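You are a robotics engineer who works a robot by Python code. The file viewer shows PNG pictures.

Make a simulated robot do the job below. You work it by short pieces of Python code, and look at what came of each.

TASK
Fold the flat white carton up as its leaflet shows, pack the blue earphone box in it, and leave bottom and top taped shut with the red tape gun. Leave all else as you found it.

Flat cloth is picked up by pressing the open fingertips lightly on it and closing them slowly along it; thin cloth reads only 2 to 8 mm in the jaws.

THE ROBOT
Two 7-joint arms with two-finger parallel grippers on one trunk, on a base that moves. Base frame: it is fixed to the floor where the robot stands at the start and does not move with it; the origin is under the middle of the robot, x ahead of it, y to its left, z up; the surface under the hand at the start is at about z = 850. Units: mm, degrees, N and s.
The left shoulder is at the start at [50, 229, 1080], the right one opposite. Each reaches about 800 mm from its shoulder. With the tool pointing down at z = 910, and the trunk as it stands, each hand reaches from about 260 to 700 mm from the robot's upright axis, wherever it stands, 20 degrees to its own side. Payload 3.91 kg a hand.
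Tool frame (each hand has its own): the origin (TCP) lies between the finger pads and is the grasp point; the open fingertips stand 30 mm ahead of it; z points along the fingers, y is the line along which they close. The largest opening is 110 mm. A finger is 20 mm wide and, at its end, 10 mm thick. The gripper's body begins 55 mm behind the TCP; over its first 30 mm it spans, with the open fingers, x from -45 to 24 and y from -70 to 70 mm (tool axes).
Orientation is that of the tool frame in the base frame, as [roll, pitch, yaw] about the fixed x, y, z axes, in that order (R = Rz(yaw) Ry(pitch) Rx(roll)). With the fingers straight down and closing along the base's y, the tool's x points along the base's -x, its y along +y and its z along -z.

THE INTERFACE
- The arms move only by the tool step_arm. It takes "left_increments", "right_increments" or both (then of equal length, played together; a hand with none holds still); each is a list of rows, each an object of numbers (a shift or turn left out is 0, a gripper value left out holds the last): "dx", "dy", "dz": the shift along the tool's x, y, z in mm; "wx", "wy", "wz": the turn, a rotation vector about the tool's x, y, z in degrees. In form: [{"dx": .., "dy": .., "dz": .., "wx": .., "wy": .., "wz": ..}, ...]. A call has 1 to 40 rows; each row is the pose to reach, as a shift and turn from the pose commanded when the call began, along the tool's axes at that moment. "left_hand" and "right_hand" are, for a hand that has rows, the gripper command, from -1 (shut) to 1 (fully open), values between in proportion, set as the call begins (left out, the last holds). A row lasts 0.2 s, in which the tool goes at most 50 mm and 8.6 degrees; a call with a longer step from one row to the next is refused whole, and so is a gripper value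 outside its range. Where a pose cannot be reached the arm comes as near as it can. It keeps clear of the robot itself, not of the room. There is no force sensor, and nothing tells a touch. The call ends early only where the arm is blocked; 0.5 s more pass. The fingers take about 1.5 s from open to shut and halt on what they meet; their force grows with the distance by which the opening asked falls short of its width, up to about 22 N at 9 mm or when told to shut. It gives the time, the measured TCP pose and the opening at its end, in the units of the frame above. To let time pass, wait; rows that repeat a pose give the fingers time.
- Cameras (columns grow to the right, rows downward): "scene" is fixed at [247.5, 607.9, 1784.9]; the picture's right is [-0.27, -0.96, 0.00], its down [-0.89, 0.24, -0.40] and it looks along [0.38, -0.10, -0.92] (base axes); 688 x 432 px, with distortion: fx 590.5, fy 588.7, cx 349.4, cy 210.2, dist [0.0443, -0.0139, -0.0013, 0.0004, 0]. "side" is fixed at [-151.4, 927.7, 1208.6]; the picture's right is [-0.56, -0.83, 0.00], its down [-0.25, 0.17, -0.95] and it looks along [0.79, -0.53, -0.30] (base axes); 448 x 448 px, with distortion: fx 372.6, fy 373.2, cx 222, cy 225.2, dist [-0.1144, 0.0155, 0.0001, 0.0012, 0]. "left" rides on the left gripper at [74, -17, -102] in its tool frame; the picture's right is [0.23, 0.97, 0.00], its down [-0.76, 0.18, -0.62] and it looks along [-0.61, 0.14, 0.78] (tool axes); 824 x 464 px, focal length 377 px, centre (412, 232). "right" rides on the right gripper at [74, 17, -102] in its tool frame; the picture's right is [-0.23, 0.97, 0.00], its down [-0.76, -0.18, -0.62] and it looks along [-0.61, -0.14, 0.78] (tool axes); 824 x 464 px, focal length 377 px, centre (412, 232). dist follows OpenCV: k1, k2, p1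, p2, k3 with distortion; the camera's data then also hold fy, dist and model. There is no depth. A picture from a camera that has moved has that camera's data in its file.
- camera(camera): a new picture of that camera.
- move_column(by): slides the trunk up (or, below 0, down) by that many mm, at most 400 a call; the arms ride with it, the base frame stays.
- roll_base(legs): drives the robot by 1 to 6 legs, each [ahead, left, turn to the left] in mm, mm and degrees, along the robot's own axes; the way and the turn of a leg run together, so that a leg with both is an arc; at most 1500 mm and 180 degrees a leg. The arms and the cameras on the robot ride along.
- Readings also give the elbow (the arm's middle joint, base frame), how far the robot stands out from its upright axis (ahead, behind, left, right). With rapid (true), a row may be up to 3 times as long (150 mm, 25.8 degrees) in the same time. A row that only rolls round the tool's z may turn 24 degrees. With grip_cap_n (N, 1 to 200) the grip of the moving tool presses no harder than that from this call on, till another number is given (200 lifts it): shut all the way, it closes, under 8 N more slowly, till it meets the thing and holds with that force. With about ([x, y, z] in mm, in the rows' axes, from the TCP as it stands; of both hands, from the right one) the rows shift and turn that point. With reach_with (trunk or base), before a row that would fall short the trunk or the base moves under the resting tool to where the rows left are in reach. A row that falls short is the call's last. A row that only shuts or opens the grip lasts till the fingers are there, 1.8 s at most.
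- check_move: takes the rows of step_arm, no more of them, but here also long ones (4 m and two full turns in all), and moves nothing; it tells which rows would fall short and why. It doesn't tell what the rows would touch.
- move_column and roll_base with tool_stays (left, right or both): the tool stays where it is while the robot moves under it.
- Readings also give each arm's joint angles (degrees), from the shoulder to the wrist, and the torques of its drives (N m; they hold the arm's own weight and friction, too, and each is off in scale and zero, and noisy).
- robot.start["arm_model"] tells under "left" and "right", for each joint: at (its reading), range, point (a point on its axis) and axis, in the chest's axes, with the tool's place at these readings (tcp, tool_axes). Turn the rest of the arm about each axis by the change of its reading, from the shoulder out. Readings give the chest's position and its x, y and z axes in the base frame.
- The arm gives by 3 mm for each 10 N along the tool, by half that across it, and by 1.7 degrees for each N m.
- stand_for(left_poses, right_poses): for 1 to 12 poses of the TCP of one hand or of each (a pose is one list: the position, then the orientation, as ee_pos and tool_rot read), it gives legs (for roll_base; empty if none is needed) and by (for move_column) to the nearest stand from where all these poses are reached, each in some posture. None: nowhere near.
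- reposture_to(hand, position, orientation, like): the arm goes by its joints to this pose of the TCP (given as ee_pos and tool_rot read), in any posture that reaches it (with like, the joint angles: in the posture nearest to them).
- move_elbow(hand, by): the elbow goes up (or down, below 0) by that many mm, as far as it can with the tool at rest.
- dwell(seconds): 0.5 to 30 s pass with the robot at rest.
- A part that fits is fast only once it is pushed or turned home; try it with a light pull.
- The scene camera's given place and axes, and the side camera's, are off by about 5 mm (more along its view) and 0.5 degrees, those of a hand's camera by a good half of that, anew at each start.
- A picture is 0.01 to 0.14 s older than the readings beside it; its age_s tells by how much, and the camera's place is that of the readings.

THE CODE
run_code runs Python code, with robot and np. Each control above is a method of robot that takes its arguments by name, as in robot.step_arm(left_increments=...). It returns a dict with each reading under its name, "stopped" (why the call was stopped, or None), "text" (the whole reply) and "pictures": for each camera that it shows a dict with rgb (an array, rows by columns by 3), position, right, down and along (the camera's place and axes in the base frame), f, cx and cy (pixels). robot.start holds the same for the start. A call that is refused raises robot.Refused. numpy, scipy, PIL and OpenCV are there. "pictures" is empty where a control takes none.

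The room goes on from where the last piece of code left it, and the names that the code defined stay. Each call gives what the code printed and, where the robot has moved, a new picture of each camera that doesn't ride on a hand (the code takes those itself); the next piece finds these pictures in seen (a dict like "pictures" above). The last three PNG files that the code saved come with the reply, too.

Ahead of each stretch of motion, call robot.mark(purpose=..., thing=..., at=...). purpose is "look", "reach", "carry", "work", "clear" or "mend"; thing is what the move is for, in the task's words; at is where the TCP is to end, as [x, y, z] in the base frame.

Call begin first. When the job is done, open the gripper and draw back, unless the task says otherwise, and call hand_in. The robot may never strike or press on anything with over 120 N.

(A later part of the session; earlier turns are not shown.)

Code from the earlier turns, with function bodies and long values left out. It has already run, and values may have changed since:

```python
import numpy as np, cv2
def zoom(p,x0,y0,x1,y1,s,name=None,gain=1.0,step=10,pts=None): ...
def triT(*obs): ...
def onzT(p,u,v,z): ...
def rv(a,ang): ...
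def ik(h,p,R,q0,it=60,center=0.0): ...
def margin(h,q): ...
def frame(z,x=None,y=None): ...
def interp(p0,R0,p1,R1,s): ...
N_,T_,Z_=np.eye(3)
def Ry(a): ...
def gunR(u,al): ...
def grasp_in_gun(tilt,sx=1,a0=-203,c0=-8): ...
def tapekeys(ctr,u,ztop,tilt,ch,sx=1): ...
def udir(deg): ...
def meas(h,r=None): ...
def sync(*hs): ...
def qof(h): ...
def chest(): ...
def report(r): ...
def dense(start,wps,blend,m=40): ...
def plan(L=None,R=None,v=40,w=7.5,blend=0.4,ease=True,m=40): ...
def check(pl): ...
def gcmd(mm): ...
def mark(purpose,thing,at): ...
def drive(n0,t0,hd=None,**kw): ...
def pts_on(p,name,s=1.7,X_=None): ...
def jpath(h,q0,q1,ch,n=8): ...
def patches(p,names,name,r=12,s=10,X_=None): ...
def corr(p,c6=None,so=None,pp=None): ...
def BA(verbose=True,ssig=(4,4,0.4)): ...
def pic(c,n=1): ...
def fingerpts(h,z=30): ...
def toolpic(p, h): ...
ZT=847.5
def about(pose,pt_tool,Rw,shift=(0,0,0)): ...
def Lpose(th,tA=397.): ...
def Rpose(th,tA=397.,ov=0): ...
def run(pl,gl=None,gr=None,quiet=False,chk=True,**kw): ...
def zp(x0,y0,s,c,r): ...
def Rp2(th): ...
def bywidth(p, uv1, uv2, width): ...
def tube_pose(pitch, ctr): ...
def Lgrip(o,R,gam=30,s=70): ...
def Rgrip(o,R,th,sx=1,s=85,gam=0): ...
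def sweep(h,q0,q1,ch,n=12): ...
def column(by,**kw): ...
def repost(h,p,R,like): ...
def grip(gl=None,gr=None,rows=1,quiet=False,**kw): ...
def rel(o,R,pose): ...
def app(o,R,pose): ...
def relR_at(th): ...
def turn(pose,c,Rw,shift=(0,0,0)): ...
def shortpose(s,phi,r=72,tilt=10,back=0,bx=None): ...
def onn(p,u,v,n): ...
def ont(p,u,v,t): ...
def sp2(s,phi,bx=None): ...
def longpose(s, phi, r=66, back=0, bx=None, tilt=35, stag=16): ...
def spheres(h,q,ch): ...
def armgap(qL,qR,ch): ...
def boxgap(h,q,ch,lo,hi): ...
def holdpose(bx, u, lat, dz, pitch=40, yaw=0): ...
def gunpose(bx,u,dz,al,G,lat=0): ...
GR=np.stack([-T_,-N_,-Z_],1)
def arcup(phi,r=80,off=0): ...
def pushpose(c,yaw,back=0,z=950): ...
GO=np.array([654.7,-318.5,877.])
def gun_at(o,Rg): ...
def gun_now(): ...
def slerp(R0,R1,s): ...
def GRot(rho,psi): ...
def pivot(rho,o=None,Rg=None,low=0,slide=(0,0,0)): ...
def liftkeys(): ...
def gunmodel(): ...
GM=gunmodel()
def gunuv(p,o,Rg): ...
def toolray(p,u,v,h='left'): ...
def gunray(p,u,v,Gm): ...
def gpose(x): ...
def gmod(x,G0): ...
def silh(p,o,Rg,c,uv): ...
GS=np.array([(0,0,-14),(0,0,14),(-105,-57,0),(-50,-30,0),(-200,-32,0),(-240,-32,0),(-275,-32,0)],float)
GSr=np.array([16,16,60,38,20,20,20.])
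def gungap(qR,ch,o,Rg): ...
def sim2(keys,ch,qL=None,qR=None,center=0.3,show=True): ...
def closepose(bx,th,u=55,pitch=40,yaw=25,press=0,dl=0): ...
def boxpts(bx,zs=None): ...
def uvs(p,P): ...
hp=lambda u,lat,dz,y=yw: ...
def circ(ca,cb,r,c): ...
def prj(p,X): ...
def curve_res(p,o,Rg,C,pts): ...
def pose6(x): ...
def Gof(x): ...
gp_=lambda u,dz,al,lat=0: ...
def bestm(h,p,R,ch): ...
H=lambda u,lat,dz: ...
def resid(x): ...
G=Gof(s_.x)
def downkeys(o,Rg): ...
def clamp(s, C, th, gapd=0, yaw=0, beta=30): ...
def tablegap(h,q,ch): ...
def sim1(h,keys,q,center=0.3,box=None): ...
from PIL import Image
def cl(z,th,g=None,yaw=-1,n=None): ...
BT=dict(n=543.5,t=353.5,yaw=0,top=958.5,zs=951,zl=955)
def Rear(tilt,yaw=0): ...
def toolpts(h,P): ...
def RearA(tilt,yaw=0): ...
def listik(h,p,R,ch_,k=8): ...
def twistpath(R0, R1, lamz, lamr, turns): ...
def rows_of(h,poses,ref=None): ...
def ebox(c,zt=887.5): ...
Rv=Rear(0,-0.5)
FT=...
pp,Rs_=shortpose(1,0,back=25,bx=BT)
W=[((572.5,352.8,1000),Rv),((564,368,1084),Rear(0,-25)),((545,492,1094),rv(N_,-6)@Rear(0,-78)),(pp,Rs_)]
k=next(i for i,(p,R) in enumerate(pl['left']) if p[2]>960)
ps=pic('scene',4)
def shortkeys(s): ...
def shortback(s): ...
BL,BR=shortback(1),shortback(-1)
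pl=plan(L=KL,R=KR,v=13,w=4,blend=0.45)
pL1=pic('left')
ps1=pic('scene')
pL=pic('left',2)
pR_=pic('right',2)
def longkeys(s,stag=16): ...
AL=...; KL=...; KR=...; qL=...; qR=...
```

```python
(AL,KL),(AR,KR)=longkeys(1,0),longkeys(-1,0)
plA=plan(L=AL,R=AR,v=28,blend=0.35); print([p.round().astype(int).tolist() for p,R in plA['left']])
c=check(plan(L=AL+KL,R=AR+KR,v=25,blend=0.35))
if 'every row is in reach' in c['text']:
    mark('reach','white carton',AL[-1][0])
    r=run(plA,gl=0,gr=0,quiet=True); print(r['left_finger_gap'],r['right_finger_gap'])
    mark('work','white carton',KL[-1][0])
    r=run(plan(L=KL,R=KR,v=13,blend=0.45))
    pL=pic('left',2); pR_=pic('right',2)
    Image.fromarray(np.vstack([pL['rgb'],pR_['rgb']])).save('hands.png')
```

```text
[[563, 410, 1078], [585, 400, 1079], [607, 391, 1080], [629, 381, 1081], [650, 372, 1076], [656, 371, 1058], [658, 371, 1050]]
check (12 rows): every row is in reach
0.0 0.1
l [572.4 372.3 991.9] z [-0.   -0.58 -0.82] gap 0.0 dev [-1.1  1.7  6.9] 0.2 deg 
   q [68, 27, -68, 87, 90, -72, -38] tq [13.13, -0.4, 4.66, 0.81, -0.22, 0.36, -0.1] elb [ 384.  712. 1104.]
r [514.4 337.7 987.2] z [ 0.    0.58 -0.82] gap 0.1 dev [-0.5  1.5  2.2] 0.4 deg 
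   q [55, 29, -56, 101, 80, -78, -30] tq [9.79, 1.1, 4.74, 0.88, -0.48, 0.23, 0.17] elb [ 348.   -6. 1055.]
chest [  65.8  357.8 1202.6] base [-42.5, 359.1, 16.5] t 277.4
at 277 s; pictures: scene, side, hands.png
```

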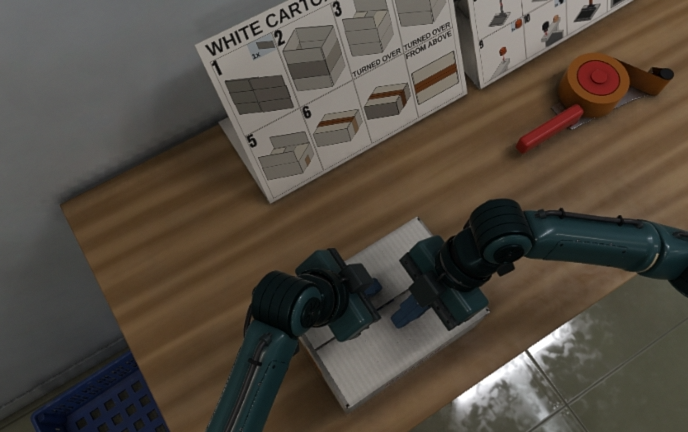

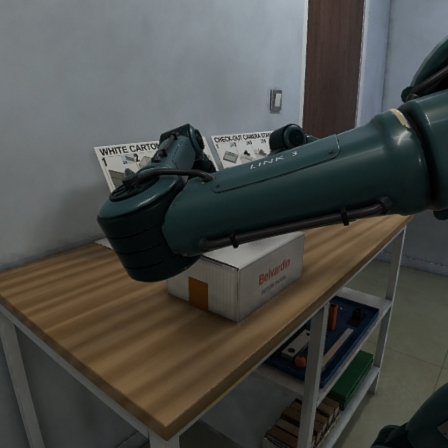

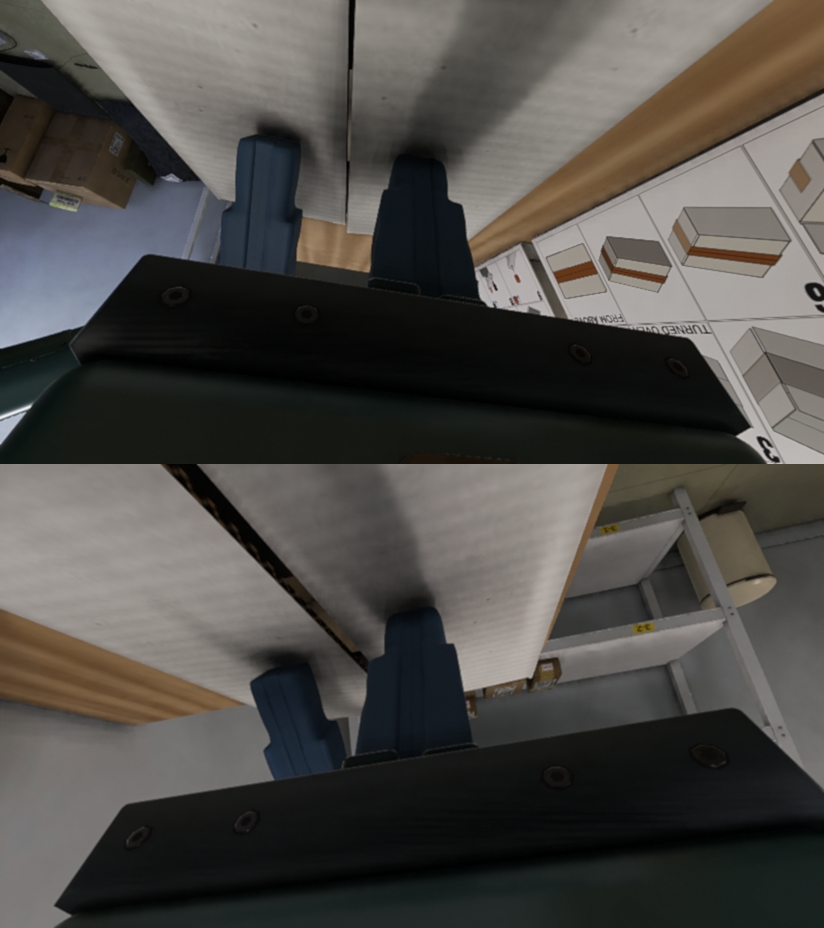

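```python
def sh(x,ind=0):
    if isinstance(x,np.ndarray): 
        return ('R(z=%s,x=%s)'%(x[:,2].round(2).tolist(),x[:,0].round(2).tolist())) if x.shape==(3,3) else str(x.round(0).astype(int).tolist())
    if isinstance(x,(list,tuple)): return '('+', '.join(sh(y) for y in x)+')'
    return str(x)
for nm in ['keysA','keysB','keysC','keysD','A','A0','hR','Lc','kL','kR','DK','up1','up2','hold2','fin','gh','g0','K2','sv','wp2','pLn','pRn']:
    v=globals()[nm]; print('--',nm)
    if isinstance(v,list):
        for e in v: print('   ',sh(e)[:330])
    else: print('   ',sh(v)[:400])
ps=pic('scene',4); pd_=pic('side',4)
BT['top']=959
P=boxpts(BT,zs=(959,ZT))
a=zoom(ps,270,200,510,420,4,gain=1.3,pts=uvs(ps,P)); Image.fromarray(a).save('a.png')
zoom(pd_,150,210,320,330,6,'b.png',gain=1.5,pts=uvs(pd_,P))
```

```text
-- keysA
    (r1, ([543, 108, 1203], R(z=[0.62, 0.13, -0.77],x=[0.78, -0.08, 0.62])), ([449, 3, 1070], R(z=[0.71, 0.35, -0.62],x=[-0.55, -0.27, -0.79])))
    (r2, ([543, 108, 1234], R(z=[0.62, 0.14, -0.77],x=[0.78, -0.09, 0.62])), ([447, 176, 1099], R(z=[0.72, 0.41, -0.56],x=[-0.48, -0.28, -0.83])))
    (r3, ([543, 111, 1244], R(z=[0.62, 0.14, -0.77],x=[0.78, -0.09, 0.62])), ([461, 305, 1141], R(z=[0.7, 0.47, -0.53],x=[-0.44, -0.3, -0.85])))
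-- keysB
    (st, ([543, 145, 1169], R(z=[0.62, 0.2, -0.76],x=[0.78, -0.14, 0.61])), None)
    (edge, ([542, 168, 1236], R(z=[0.62, 0.12, -0.77],x=[0.78, -0.07, 0.62])), None)
    (m70, ([541, 257, 1245], R(z=[0.63, 0.01, -0.78],x=[0.78, 0.01, 0.63])), None)
    (ret, ([540, 276, 1246], R(z=[0.63, -0.02, -0.78],x=[0.78, 0.04, 0.63])), ([464, 389, 1063], R(z=[0.68, 0.51, -0.53],x=[-0.42, -0.32, -0.85])))
    (p50, ([538, 426, 1246], R(z=[0.63, -0.19, -0.75],x=[0.78, 0.18, 0.61])), None)
    (end, ([535, 579, 1220], R(z=[0.64, -0.49, -0.6],x=[0.77, 0.42, 0.48])), None)
    (down, ([534, 624, 1129], R(z=[0.64, -0.6, -0.48],x=[0.77, 0.51, 0.38])), None)
    (cut, ([536, 550, 1173], R(z=[0.63, -0.32, -0.71],x=[0.77, 0.28, 0.57])), None)
-- keysC
    (a, ([538, 554, 1249], R(z=[0.72, -0.25, -0.65],x=[0.7, 0.24, 0.68])), ([465, 356, 1081], R(z=[0.67, 0.65, -0.36],x=[-0.26, -0.25, -0.93])))
    (b, ([536, 490, 1282], R(z=[0.72, -0.13, -0.68],x=[0.69, 0.11, 0.71])), ([453, 272, 1101], R(z=[0.71, 0.52, -0.47],x=[-0.38, -0.28, -0.88])))
    (c, ([535, 403, 1282], R(z=[0.72, -0.04, -0.69],x=[0.69, 0.01, 0.72])), ([441, 146, 1099], R(z=[0.73, 0.39, -0.56],x=[-0.49, -0.26, -0.83])))
    (d, ([534, 336, 1281], R(z=[0.72, -0.01, -0.69],x=[0.69, -0.01, 0.72])), ([442, -3, 1065], R(z=[0.72, 0.27, -0.64],x=[-0.6, -0.23, -0.77])))
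-- keysD
    (a, ([533, 288, 1279], R(z=[0.72, 0.04, -0.7],x=[0.7, -0.03, 0.71])), ([447, 150, 1099], R(z=[0.72, 0.41, -0.56],x=[-0.49, -0.28, -0.83])))
    (b, ([535, 183, 1267], R(z=[0.71, 0.13, -0.69],x=[0.7, -0.11, 0.71])), ([455, 289, 1098], R(z=[0.7, 0.47, -0.53],x=[-0.44, -0.29, -0.85])))
    (c, ([536, 117, 1228], R(z=[0.71, 0.22, -0.66],x=[0.7, -0.21, 0.68])), ([466, 376, 1077], R(z=[0.68, 0.51, -0.53],x=[-0.42, -0.32, -0.85])))
    (d, ([536, 99, 1137], R(z=[0.71, 0.34, -0.62],x=[0.7, -0.33, 0.63])), ([468, 383, 1049], R(z=[0.68, 0.51, -0.53],x=[-0.42, -0.32, -0.85])))
-- A
    ([516, 492, 1016], (0.7, 0.7))
-- A0
    ([533, 263, 1240], R(z=[0.72, 0.03, -0.69],x=[0.69, -0.01, 0.72]))
-- hR
    ([467, 363, 1044], R(z=[0.66, 0.68, -0.32],x=[-0.23, -0.23, -0.95]))
-- Lc
    ([532, 613, 1142], R(z=[0.72, -0.52, -0.45],x=[0.69, 0.55, 0.47]))
-- kL
    (up, [663, -107, 957], R(z=[0.0, -0.69, -0.72],x=[-0.0, 0.72, -0.69]), [66, -116, 1201])
    (pre, [542, 71, 1148], R(z=[0.0, -1.0, 0.0],x=[-0.57, 0.0, -0.82]), [66, -116, 1201])
    (pre2, [542, 541, 1150], R(z=[0.0, -1.0, 0.0],x=[-0.57, 0.0, -0.82]), [66, 354, 1203])
    (dn, [542, 531, 962], R(z=[0.0, -1.0, 0.0],x=[-0.57, 0.0, -0.82]), [66, 354, 1203])
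    (c, [542, 506, 962], R(z=[0.0, -1.0, 0.0],x=[-0.57, 0.0, -0.82]), [66, 354, 1203])
    (r10, [542, 506, 1005], R(z=[0.0, -1.0, 0.0],x=[-0.71, 0.0, -0.71]), [66, 354, 1203])
    (r90, [542, 506, 1005], R(z=[0.0, -1.0, 0.0],x=[-0.82, 0.0, 0.57]), [66, 354, 1203])
    (r170, [542, 506, 1005], R(z=[0.0, -1.0, 0.0],x=[0.42, 0.0, 0.91]), [66, 354, 1203])
    (e, [542, 506, 924], R(z=[0.0, -1.0, 0.0],x=[0.57, 0.0, 0.82]), [66, 354, 1203])
-- kR
    (pre, [542, -319, 998], R(z=[0.0, 1.0, 0.0],x=[-0.57, 0.0, -0.82]), [66, -116, 1201])
    (c, [542, 202, 962], R(z=[0.0, 1.0, 0.0],x=[-0.57, 0.0, -0.82]), [66, 354, 1203])
    (r10, [542, 202, 1005], R(z=[0.0, 1.0, 0.0],x=[-0.71, 0.0, -0.71]), [66, 354, 1203])
    (r90, [542, 202, 1005], R(z=[0.0, 1.0, 0.0],x=[-0.82, 0.0, 0.57]), [66, 354, 1203])
    (r170, [542, 202, 1005], R(z=[0.0, 1.0, 0.0],x=[0.42, 0.0, 0.91]), [66, 354, 1203])
    (e, [542, 202, 924], R(z=[0.0, 1.0, 0.0],x=[0.57, 0.0, 0.82]), [66, 354, 1203])
-- DK
    (u3, [565, -105, 987], R(z=[0.79, 0.62, -0.0],x=[-0.0, -0.0, -1.0]))
    (u2, [568, -120, 939], R(z=[0.37, 0.92, -0.14],x=[-0.05, -0.13, -0.99]))
    (u1, [588, -170, 901], R(z=[0.05, 0.91, -0.42],x=[-0.02, -0.42, -0.91]))
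    (piv50, [610, -245, 881], R(z=[0.0, 0.77, -0.64],x=[0.0, -0.64, -0.77]))
    (piv46, [613, -256, 873], R(z=[0.0, 0.72, -0.69],x=[0.0, -0.69, -0.72]))
    (piv30, [624, -288, 876], R(z=[0.0, 0.5, -0.87],x=[0.0, -0.87, -0.5]))
    (piv15, [630, -308, 877], R(z=[0.0, 0.26, -0.97],x=[0.0, -0.97, -0.26]))
    (piv0, [630, -310, 877], R(z=[0.0, 0.0, -1.0],x=[0.0, -1.0, 0.0]))
-- up1
    ([520, 401, 1068], R(z=[0.68, 0.51, -0.53],x=[-0.42, -0.32, -0.85]))
-- up2
    ([625, -50, 1100], R(z=[-0.06, -0.93, -0.35],x=[-0.33, 0.35, -0.87]))
-- hold2
    ([464, 391, 1054], R(z=[0.68, 0.51, -0.53],x=[-0.42, -0.32, -0.85]))
-- fin
    ([523, 401, 1058], R(z=[0.68, 0.51, -0.53],x=[-0.42, -0.32, -0.85]))
-- gh
    ([543, 111, 1244], R(z=[0.62, 0.14, -0.77],x=[0.78, -0.09, 0.62]))
-- g0
    ([673, -115, 880], R(z=[0.05, -0.82, -0.57],x=[-0.04, 0.57, -0.82]))
-- K2
    (u1, [592, -180, 897], R(z=[0.03, 0.93, -0.37],x=[-0.01, -0.37, -0.93]))
    (u2, [560, -135, 932], R(z=[0.45, 0.89, -0.07],x=[-0.03, -0.06, -1.0]))
    (u3, [546, -138, 968], R(z=[0.88, 0.47, -0.0],x=[-0.0, -0.0, -1.0]))
    (u4, [543, -160, 988], R(z=[1.0, 0.0, 0.0],x=[-0.0, 0.14, -0.99]))
-- sv
    ([535, 265, 1238], R(z=[0.72, 0.02, -0.7],x=[0.7, -0.0, 0.72]))
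-- wp2
    ([533, 564, 1223], R(z=[0.72, -0.38, -0.58],x=[0.69, 0.41, 0.59]))
    ([532, 601, 1202], R(z=[0.72, -0.48, -0.49],x=[0.69, 0.52, 0.51]))
    ([532, 613, 1192], R(z=[0.72, -0.51, -0.47],x=[0.69, 0.54, 0.48]))
    ([532, 618, 1183], R(z=[0.72, -0.52, -0.45],x=[0.69, 0.55, 0.46]))
    ([532, 613, 1179], R(z=[0.72, -0.53, -0.45],x=[0.69, 0.56, 0.46]))
    ([532, 614, 1156], R(z=[0.72, -0.53, -0.44],x=[0.69, 0.56, 0.45]))
    ([532, 614, 1134], R(z=[0.72, -0.53, -0.44],x=[0.69, 0.56, 0.45]))
-- pLn
    ([542, 66, 1178], R(z=[0.0, -1.0, 0.0],x=[-0.57, 0.0, -0.82]))
-- pRn
    ([542, -319, 988], R(z=[0.0, 1.0, 0.0],x=[-0.57, 0.0, -0.82]))
at 277 s; pictures: a.png, b.png
```

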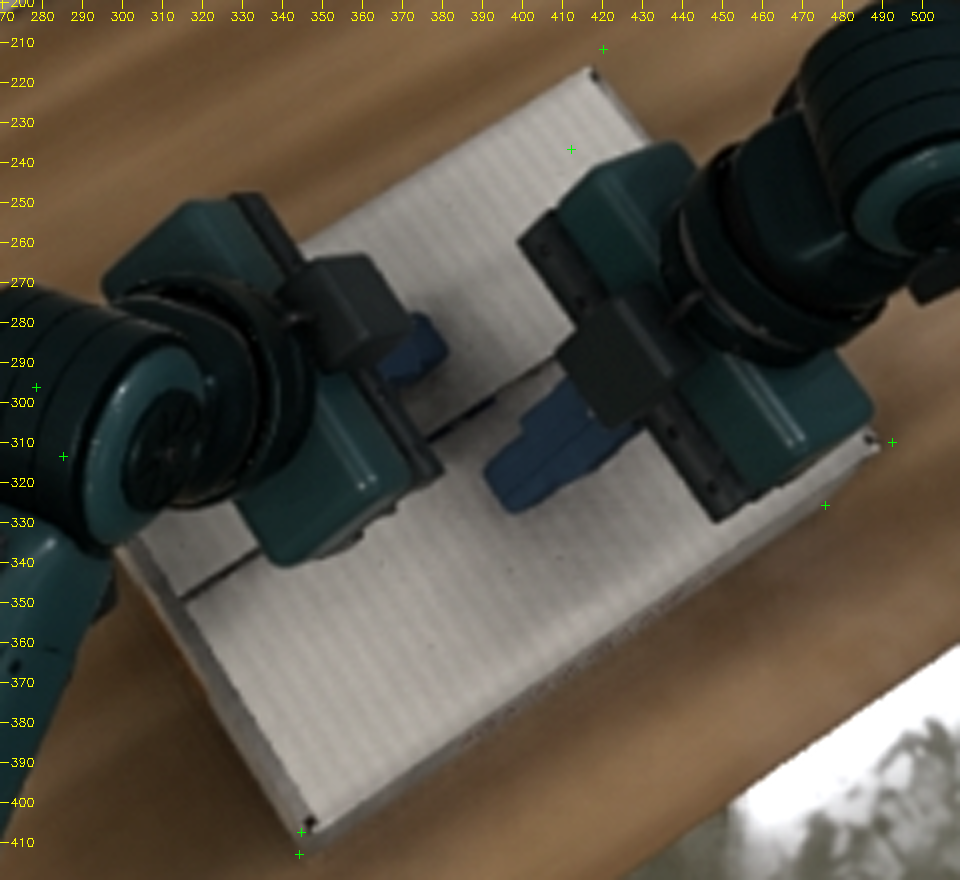

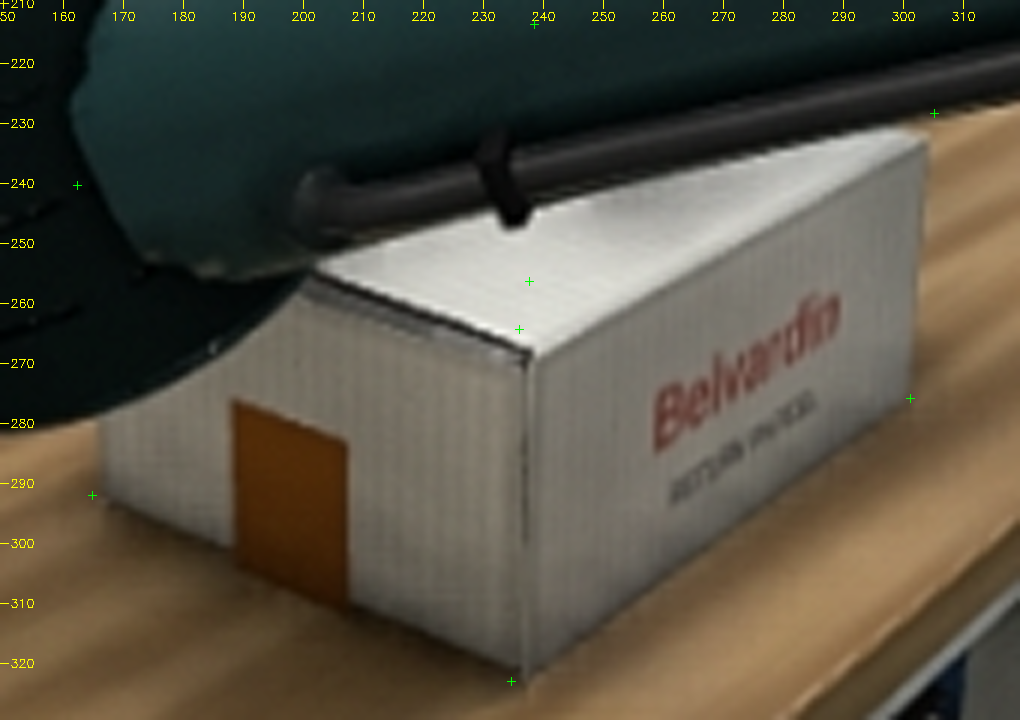

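```python
print('nearL',triT((ps,347,405.3),(pd_,237.3,268.5)),'nearR',triT((ps,486.7,309.3),(pd_,302,232)))
print('seam left end',triT((ps,316,348.7),(pd_,201.5,254.5)))
for z in (954,957):
    c=[onzT(ps,u,v,z) for u,v in [(347,405.3),(486.7,309.3),(418.3,218.4),(316,348.7),(408,289)]]; print(z,[x.tolist() for x in c])
zoom(pL,150,0,550,280,3,'a.png',gain=1.3,step=20); zoom(pR_,130,0,630,280,2.5,'b.png',gain=1.3,step=20)
print(GM.round().tolist()); print(GS.round().tolist(),GSr)
```

```text
nearL (array([457.7, 472.5, 949.7]), [0.4, 0.4]) nearR (array([460.1, 234.5, 950.5]), [0.2, 0.2])
seam left end (array([542.6, 467.7, 951.2]), [1.6, 1.6])
954 [[457.8, 473.0, 954.0], [460.1, 235.8, 954.0], [626.1, 236.9, 954.0], [543.5, 468.9, 954.0], [544.4, 313.0, 954.0]]
957 [[457.6, 473.1, 957.0], [459.9, 236.7, 957.0], [625.3, 237.9, 957.0], [543.0, 469.1, 957.0], [543.9, 313.7, 957.0]]
[[-167.0, -43.0, -14.0], [-167.0, -43.0, 19.0], [-167.0, -21.0, -14.0], [-167.0, -21.0, 19.0], [-200.0, -43.0, -14.0], [-200.0, -43.0, 19.0], [-200.0, -21.0, -14.0], [-200.0, -21.0, 19.0], [-230.0, -43.0, -14.0], [-230.0, -43.0, 19.0], [-230.0, -21.0, -14.0], [-230.0, -21.0, 19.0], [-260.0, -43.0, -14.0], [-260.0, -43.0, 19.0], [-260.0, -21.0, -14.0], [-260.0, -21.0, 19.0], [-295.0, -43.0, -14.0], [-295.0, -43.0, 19.0], [-295.0, -21.0, -14.0], [-295.0, -21.0, 19.0], [-51.0, -57.0, -25.0], [-51.0, -57.0, 25.0], [-53.0, -43.0, -25.0], [-53.0, -43.0, 25.0], [-58.0, -30.0, -25.0], [-58.0, -30.0, 25.0], [-67.0, -19.0, -25.0], [-67.0, -19.0, 25.0], [-78.0, -10.0, -25.0], [-78.0, -10.0, 25.0], [-91.0, -5.0, -25.0], [-91.0, -5.0, 25.0], [-105.0, -3.0, -25.0], [-105.0, -3.0, 25.0], [-119.0, -5.0, -25.0], [-119.0, -5.0, 25.0], [-132.0, -10.0, -25.0], [-132.0, -10.0, 25.0], [-143.0, -19.0, -25.0], [-143.0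, -19.0, 25.0], [-152.0, -30.0, -25.0], [-152.0, -30.0, 25.0], [-157.0, -43.0, -25.0], [-157.0, -43.0, 25.0], [-159.0, -57.0, -25.0], [-159.0, -57.0, 25.0], [-157.0, -71.0, -25.0], [-157.0, -71.0, 25.0], [-152.0, -84.0, -25.0], [-152.0, -84.0, 25.0], [-143.0, -95.0, -25.0], [-143.0, -95.0, 25.0], [-132.0, -104.0, -25.0], [-132.0, -104.0, 25.0], [-119.0, -109.0, -25.0], [-119.0, -109.0, 25.0], [-105.0, -111.0, -25.0], [-105.0, -111.0, 25.0], [-91.0, -109.0, -25.0], [-91.0, -109.0, 25.0], [-78.0, -104.0, -25.0], [-78.0, -104.0, 25.0], [-67.0, -95.0, -25.0], [-67.0, -95.0, 25.0], [-58.0, -84.0, -25.0], [-58.0, -84.0, 25.0], [-53.0, -71.0, -25.0], [-53.0, -71.0, 25.0], [12.0, 0.0, -25.0], [12.0, 0.0, 25.0], [8.0, 8.0, -25.0], [8.0, 8.0, 25.0], [0.0, 12.0, -25.0], [0.0, 12.0, 25.0], [-8.0, 8.0, -25.0], [-8.0, 8.0, 25.0], [-12.0, 0.0, -25.0], [-12.0, 0.0, 25.0], [-8.0, -8.0, -25.0], [-8.0, -8.0, 25.0], [-0.0, -12.0, -25.0], [-0.0, -12.0, 25.0], [8.0, -8.0, -25.0], [8.0, -8.0, 25.0]]
[[0.0, 0.0, -14.0], [0.0, 0.0, 14.0], [-105.0, -57.0, 0.0], [-50.0, -30.0, 0.0], [-200.0, -32.0, 0.0], [-240.0, -32.0, 0.0], [-275.0, -32.0, 0.0]] [16. 16. 60. 38. 20. 20. 20.]
at 277 s; pictures: a.png, b.png
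```

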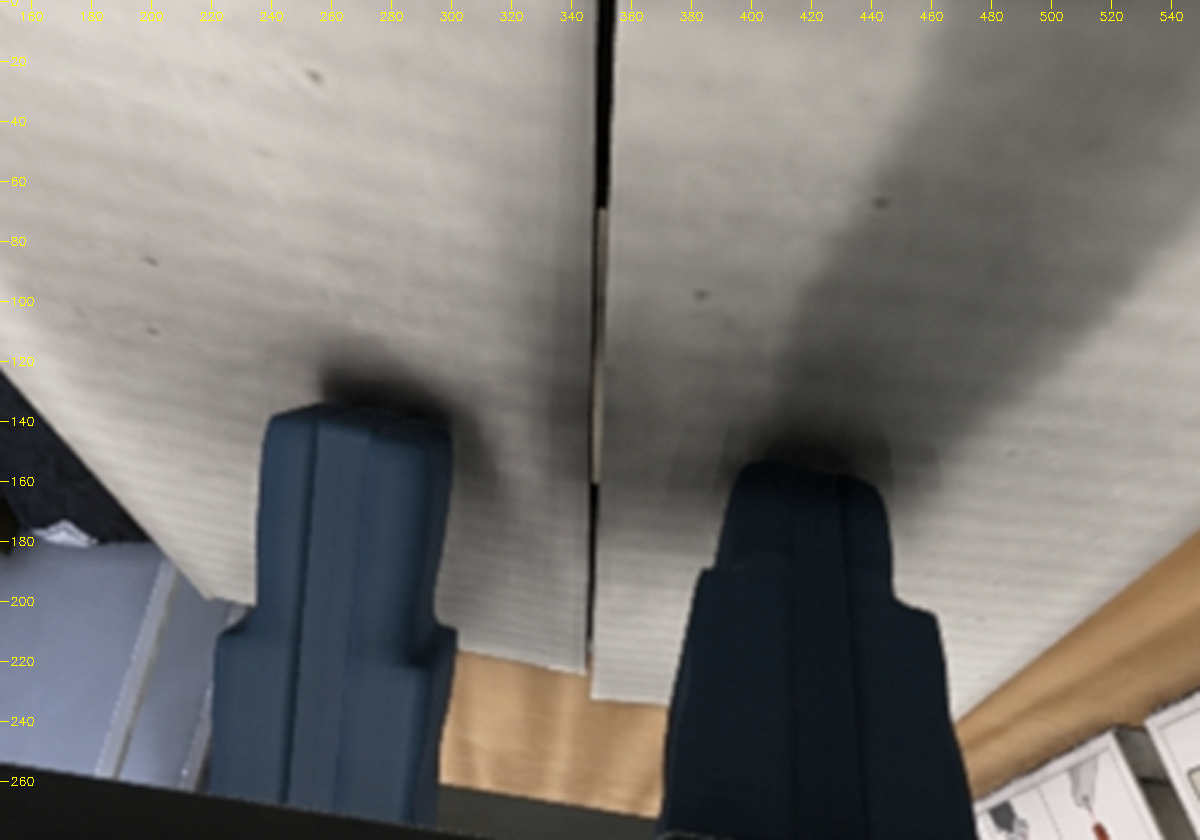

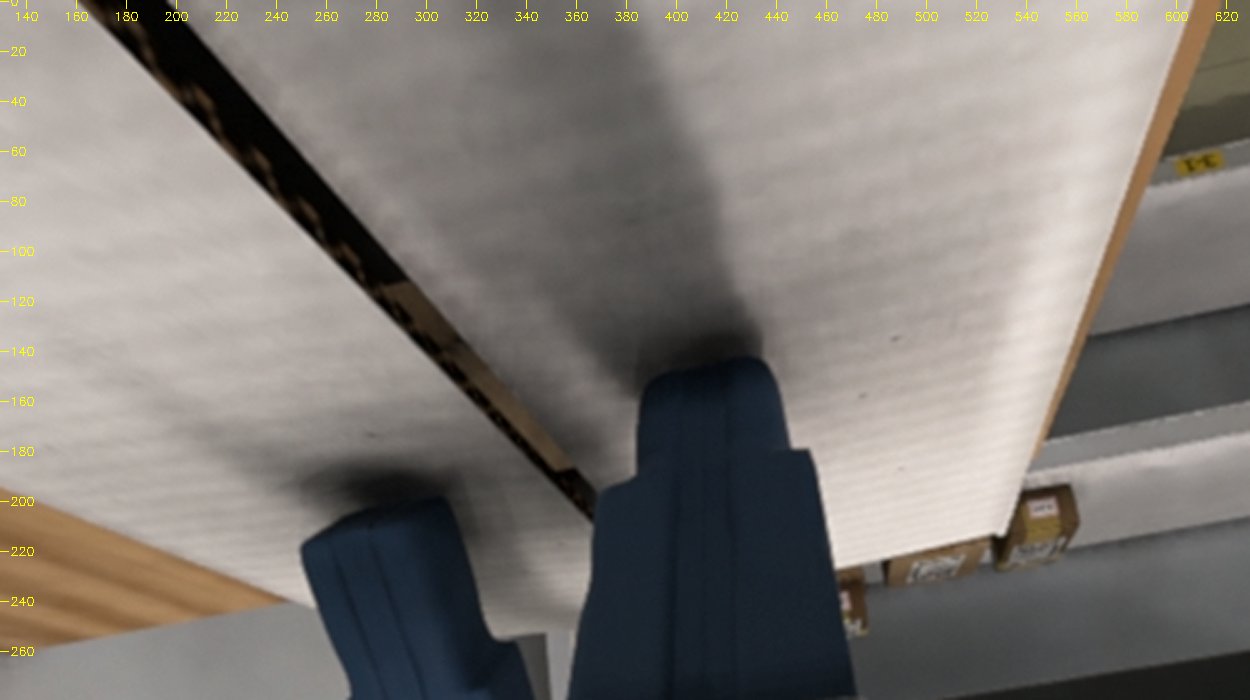

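```python
BX=dict(n=543.8,t=354.0,yaw=0.3,top=956.0,zs=951.0,zl=954.5)
Gp=grasp_in_gun(55,-1,-194,-3); Gp=(np.array([-194,-32,-3.]),Gp[1])
oG=np.array([631.8,-312,877.]); g0=app(oG,GR,Gp)
ch=chest().copy(); chG=np.array([45,-110,ch[2]]); sft=ch-chG
travelL=(g0[0]+[0,0,178]+sft,g0[1])
Rst=holdpose(BX,0,0,0,32,30)[1]; stR=(np.array([ch[0]+425,ch[1]-255,1045.]),Rst)
EL=[longpose(1,a,bx=BT,stag=0,back=b) for a,b in ((70,2),(50,6),(35,10))]; ER=[longpose(-1,a,bx=BT,stag=0,back=b) for a,b in ((70,2),(50,6),(35,10))]
EL+=[travelL]; ER+=[stR]
fl=([456,231,ZT],[632,477,1015])
q=sim1('left',[(f'e{i}',*w,ch) for i,w in enumerate(EL)]+[('drv',travelL[0]-sft,g0[1],chG),('hov',g0[0]+[0,0,55],g0[1],chG),('g0',*g0,chG)],qof('left'),box=fl)
qr=sim1('right',[(f'e{i}',*w,ch) for i,w in enumerate(ER)],qof('right'),box=fl)
print([k[0].round().astype(int).tolist() for k in EL],[k[0].round().astype(int).tolist() for k in ER])
Gold_=G; G=(np.array([-194,-32.7,-4.1]),rv([0,1,0],-3.5)@Gp[1]); print(G[1].round(2))
GOn,GRn=oG,GR; d_=oG-GO
LK=[('piv%d'%rho,)+pivot(rho,slide=s_) for rho,s_ in ((15,(0,10,0)),(30,(-10,35,0)),(45,(-30,72,0)))]+[(nm,np.array(p)+d_,R) for nm,p,R in (('u1',(592,-180,897),GRot(68,-2)),('u2',(560,-135,932),GRot(86,-27)),('u3',(546,-138,968),GRot(90,-62)),('u4',(543,-160,988),gunR(T_,98)))]
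_=sim2([(nm,gun_at(p,R),None) for nm,p,R in LK],chG,q,qr)
_=sim1('left',[(nm,*gun_at(p,R),chG) for nm,p,R in LK],q,box=fl)
pl=plan(L=EL,R=ER,v=25); check(pl)
```

```text
l e0     [ 70  26 -67  85  92 -73 -37] m42 e0 elb [ 388  705 1113] table (137, 17) box (-17, 17)
l e1     [ 73  24 -66  81  93 -76 -39] m39 e0 elb [ 396  696 1126] table (159, 17) box (-8, 17)
l e2     [ 75  22 -66  75  95 -77 -42] m38 e0 elb [ 403  685 1137] table (171, 17) box (4, 17)
l e3     [ 73  11 -55  47 105 -74 -65] m34 e0 elb [ 414  629 1126] table (179, 17) box (16, 17)
l drv    [ 73  11 -54  47 104 -74 -65] m34 e0 elb [ 393  161 1125] table (183, 15) box (79, 3)
l hov    [ 64   5 -52  33 101 -71 -81] m28 e0 elb [ 380  130 1079] table (60, 15) box (69, 3)
l g0     [ 67  -5 -50   8 104 -71 -99] m6 e1 elb [ 383   78 1094] table (6, 15) box (121, 3)
r e0     [ 59  30 -56 104  82 -80 -27] m35 e0 elb [ 357  -13 1068] table (137, 17) box (-17, 17)
r e1     [ 61  32 -57 108  85 -80 -23] m35 e0 elb [ 360  -19 1080] table (159, 17) box (-8, 17)
r e2     [ 63  33 -58 112  86 -80 -19] m32 e0 elb [ 360  -26 1089] table (171, 17) box (4, 17)
r e3     [ 29  90 -42 136  48 -28  38] m8 e0 elb [ 136 -181 1197] table (164, 15) box (4, 17)
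[[579, 371, 1012], [595, 371, 1034], [612, 371, 1046], [685, 350, 1058]] [[509, 336, 1012], [494, 336, 1034], [476, 336, 1046], [491, 103, 1045]]
[[-0.62  0.    0.78]
 [ 0.   -1.    0.  ]
 [ 0.78  0.    0.62]]
piv15   L [ 70   2 -62  33  90 -72 -69] m25 e0 R [ 29  90 -42 136  48 -28  38] m8 e0 arm (270, (11, 17)) gun (180, (0, 17)) Relb [ 115 -649 1197]
piv30   L [ 78   0 -69  39  84 -81 -55] m23 e0 R [ 29  90 -42 136  48 -28  38] m8 e0 arm (244, (11, 17)) gun (182, (0, 17)) Relb [ 115 -649 1197]
piv45   L [ 85  -3 -77  41  81 -91 -47] m20 e0 R [ 29  90 -42 136  48 -28  38] m8 e0 arm (221, (11, 17)) gun (183, (0, 17)) Relb [ 115 -649 1197]
u1      L [  96   -7  -89   43   82 -107  -43] m8 e0 R [ 29  90 -42 136  48 -28  38] m8 e0 arm (219, (14, 17)) gun (188, (2, 17)) Relb [ 115 -649 1197]
u2      L [ 108  -12 -102   56   85 -108  -55] m7 e0 R [ 29  90 -42 136  48 -28  38] m8 e0 arm (176, (9, 14)) gun (163, (2, 17)) Relb [ 115 -649 1197]
u3      L [ 119   -5 -102   82   85  -95  -70] m10 e0 R [ 28  90 -42 136  48 -28  38] m8 e0 arm (161, (12, 14)) gun (118, (2, 17)) Relb [ 115 -649 1197]
u4      L [120  -7 -99  84  82 -88 -93] m16 e0 R [ 28  90 -42 136  48 -28  38] m8 e0 arm (122, (12, 14)) gun (72, (2, 17)) Relb [ 115 -649 1197]
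l piv15  [ 70   2 -62  33  90 -72 -69] m25 e0 elb [ 391  111 1108] table (33, 17) box (90, 3)
l piv30  [ 78   0 -69  39  84 -81 -55] m23 e0 elb [ 400  102 1146] table (102, 17) box (126, 3)
l piv45  [ 85  -3 -77  41  81 -91 -47] m20 e0 elb [ 403   83 1180] table (138, 17) box (163, 3)
l u1     [  96   -7  -89   43   82 -107  -43] m8 e0 elb [ 398   59 1235] table (170, 17) box (189, 3)
l u2     [ 108  -12 -102   56   85 -108  -55] m7 e0 elb [ 381   35 1289] table (219, 17) box (238, 3)
l u3     [ 119   -5 -102   82   85  -95  -70] m10 e0 elb [ 367   74 1346] table (261, 17) box (289, 3)
l u4     [120  -7 -99  84  82 -88 -93] m16 e0 elb [ 361   63 1353] table (293, 17) box (317, 3)
check (14 rows): every row is in reach
at 277 s; pictures: scene, side
```

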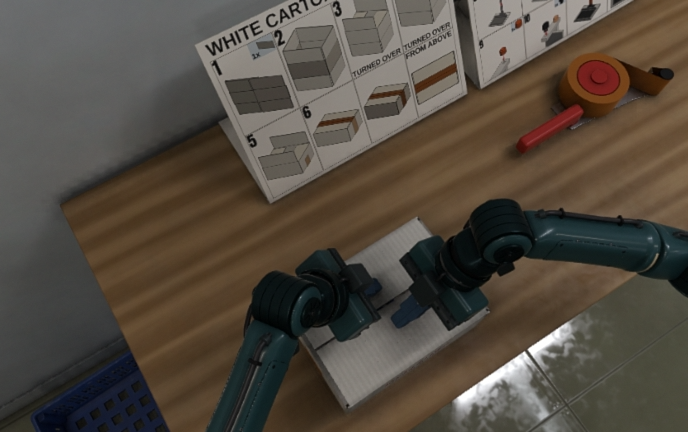

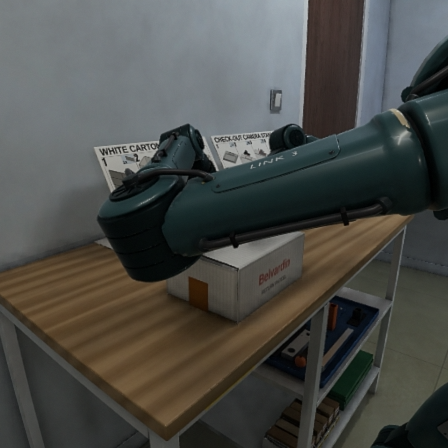

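```python
chG=np.array([61,-110,ch[2]]); sft=ch-chG
travelL=(g0[0]+[0,0,180]+sft,g0[1])
Rst=interp(*ER[2],ER[2][0],holdpose(BX,0,0,0,32,40)[1],0.45)[1]; stR=(np.array([ch[0]+410,ch[1]-235,1060.]),Rst)
EL[-1]=travelL; ER[-1]=stR
q=sim1('left',[(f'e{i}',*w,ch) for i,w in enumerate(EL)]+[('drv',travelL[0]-sft,g0[1],chG),('hov',g0[0]+[0,0,55],g0[1],chG),('g0',*g0,chG)],qof('left'),box=fl)
qr=sim1('right',[(f'e{i}',*w,ch) for i,w in enumerate(ER)],qof('right'),box=fl)
LK=[('piv%d'%rho,)+pivot(rho,slide=s_) for rho,s_ in ((15,(0,10,0)),(30,(-7,35,0)),(45,(-22,72,0)))]+[(nm,np.array(p,float),R) for nm,p,R in (('u1',(580,-174,897),GRot(68,-2)),('u2',(553,-129,932),GRot(86,-27)),('u3',(541,-132,968),GRot(90,-62)),('u4',(538,-154,988),gunR(T_,98)))]
_,_,worst=sim2([(nm,gun_at(p,R),None) for nm,p,R in LK],chG,q,qr)
pl=plan(L=EL,R=ER,v=22); c=check(pl)
if 'every row is in reach' in c['text'] and worst>25 and margin('right',qr).min()>12:
    mark('clear','white carton',travelL[0])
    r=run(pl,gl=56,gr=40)
    ps=pic('scene'); pL=pic('left'); Image.fromarray(pL['rgb']).save('a.png')
```

```text
l e0     [ 70  26 -67  85  92 -73 -37] m42 e0 elb [ 388  705 1113] table (137, 17) box (-17, 17)
l e1     [ 73  24 -66  81  93 -76 -39] m39 e0 elb [ 396  696 1126] table (159, 17) box (-8, 17)
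l e2     [ 75  22 -66  75  95 -77 -42] m38 e0 elb [ 403  685 1137] table (171, 17) box (4, 17)
l e3     [ 72  14 -56  55 105 -72 -61] m37 e0 elb [ 408  647 1117] table (180, 17) box (14, 17)
l drv    [ 71  14 -55  55 104 -73 -61] m37 e0 elb [ 403  178 1116] table (185, 15) box (59, 3)
l hov    [ 61   9 -53  44 101 -69 -76] m32 e0 elb [ 387  153 1064] table (60, 15) box (46, 3)
l g0     [ 59   4 -51  31 101 -68 -87] m27 e0 elb [ 384  126 1055] table (5, 15) box (67, 3)
r e0     [ 59  30 -56 104  82 -80 -27] m35 e0 elb [ 357  -13 1068] table (137, 17) box (-17, 17)
r e1     [ 61  32 -57 108  85 -80 -23] m35 e0 elb [ 360  -19 1080] table (159, 17) box (-8, 17)
r e2     [ 63  33 -58 112  86 -80 -19] m32 e0 elb [ 360  -26 1089] table (171, 17) box (4, 17)
r e3     [ 44  79 -42 122 107 -56 -35] m21 e0 elb [ 175 -173 1162] table (174, 17) box (6, 17)
piv15   L [ 68   6 -62  44  89 -72 -63] m29 e0 R [ 43  79 -41 122 107 -56 -35] m22 e0 arm (255, (11, 17)) gun (189, (0, 17)) Relb [ 171 -641 1162]
piv30   L [ 77   4 -70  47  84 -81 -51] m27 e0 R [ 43  79 -41 122 107 -56 -35] m22 e0 arm (227, (11, 17)) gun (191, (0, 17)) Relb [ 171 -641 1161]
piv45   L [ 85  -1 -77  46  81 -91 -44] m22 e0 R [ 43  79 -41 122 107 -56 -35] m22 e0 arm (204, (11, 17)) gun (187, (2, 17)) Relb [ 171 -641 1161]
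u1      L [  96   -6  -89   46   83 -107  -42] m8 e0 R [ 42  79 -40 122 107 -56 -35] m22 e0 arm (202, (11, 17)) gun (185, (2, 17)) Relb [ 171 -641 1160]
u2      L [ 108  -12 -102   56   86 -108  -55] m7 e0 R [ 42  79 -39 122 106 -57 -35] m22 e0 arm (145, (9, 14)) gun (154, (2, 17)) Relb [ 171 -641 1159]
u3      L [ 119   -5 -102   81   84  -94  -70] m10 e0 R [ 41  79 -38 122 106 -57 -35] m22 e0 arm (133, (12, 14)) gun (105, (2, 17)) Relb [ 171 -640 1157]
u4      L [120  -7 -99  84  82 -88 -93] m16 e0 R [ 40  78 -37 122 106 -57 -35] m22 e0 arm (92, (12, 14)) gun (56, (2, 17)) Relb [ 171 -640 1156]
check (15 rows): every row is in reach
l [ 667.3  348.9 1061.1] z [-0.   -0.82 -0.57] gap 56.2 dev [-1.3 -0.9  1.1] 0.4 deg 
   q [71, 15, -54, 56, 104, -73, -60] tq [17.2, -0.1, 4.43, 2.64, 0.4, 0.3, 0.05] elb [ 409.  648. 1114.]
r [ 474.1  121.3 1059.9] z [ 0.3   0.65 -0.7 ] gap 40.0 dev [-1.7 -1.5 -0.1] 0.2 deg 
   q [32, 75, -27, 122, 103, -61, -34] tq [7.47, 6.14, 5.97, -0.15, 0.09, 0.62, 0.24] elb [ 172. -169. 1135.]
chest [  65.3  357.3 1202.9] base [-42.5, 359.1, 16.5] t 280.9
at 281 s; pictures: scene, side, a.png
```

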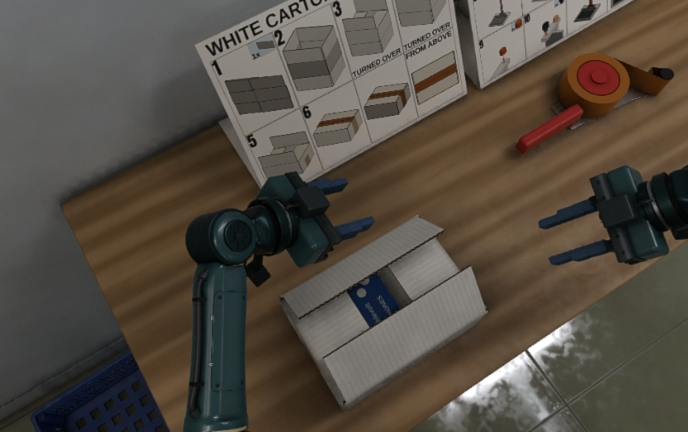

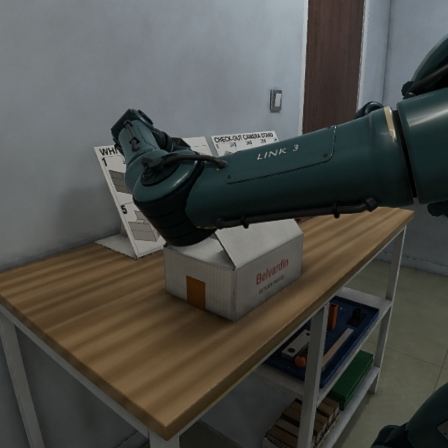

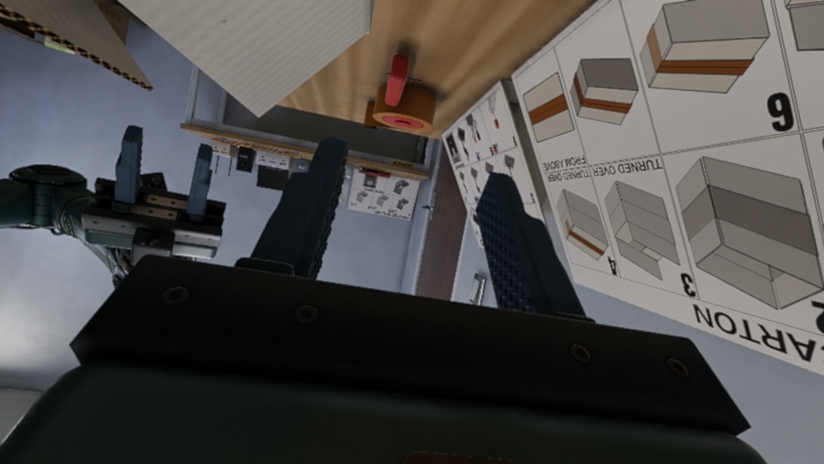

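```python
ps=pic('scene',4)
zoom(ps,500,40,688,170,6,'g.png',gain=1.5,pts=gunuv(ps,oG,GR)[[0,1,2,3,16,17,18,19]+list(range(20,len(GM),4))])
psBox=ps
mark('reach','red tape gun',g0[0])
r=drive(61,-110); sync(); report(r)
r=run(plan(L=[(g0[0]+[0,0,55],g0[1])],v=35))
pL=pic('left',2)
zoom(pL,200,0,640,330,3,'a.png',gain=1.4,step=20,pts=gunuv(pL,oG,GR))
```

```text
l [ 665.6  -90.5 1060.7] z [ 0.01 -0.82 -0.57] gap 56.2 dev [0. 0. 0.] 0.0 deg 
   q [71, 15, -54, 56, 103, -73, -60] tq [17.09, -0.36, 4.52, 2.61, 0.49, 0.28, -0.03] elb [ 407.  201. 1112.]
r [ 474.2 -322.3 1058.3] z [ 0.3   0.65 -0.7 ] gap 40.0 dev [0. 0. 0.] 0.0 deg 
   q [32, 75, -27, 122, 103, -61, -34] tq [7.24, 6.67, 5.92, 0.43, 0.09, 0.72, 0.27] elb [ 179. -615. 1136.]
chest [  62.1  -90.8 1202.6] base [85.7, -68.1, 17.1] t 285.3
l [ 664.6 -120.6  935.1] z [-0.   -0.82 -0.58] gap 56.2 dev [ 0.8 -2.6  0.1] 0.2 deg 
   q [62, 6, -54, 42, 100, -67, -75] tq [17.03, -0.87, 3.44, 3.03, 0.39, 0.26, 0.07] elb [ 391.  156. 1067.]
r [ 474.1 -322.8 1058.3] z [ 0.3   0.65 -0.7 ] gap 40.0 dev [-0.1 -0.5  0. ] 0.0 deg 
   q [32, 75, -27, 122, 103, -61, -34] tq [6.84, 6.68, 6.17, 0.01, 0.19, 0.76, 0.21] elb [ 177. -615. 1136.]
chest [  62.1  -91.3 1202.6] base [85.7, -68.3, 17.1] t 286.8
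at 287 s; pictures: scene, side, g.png, a.png
```

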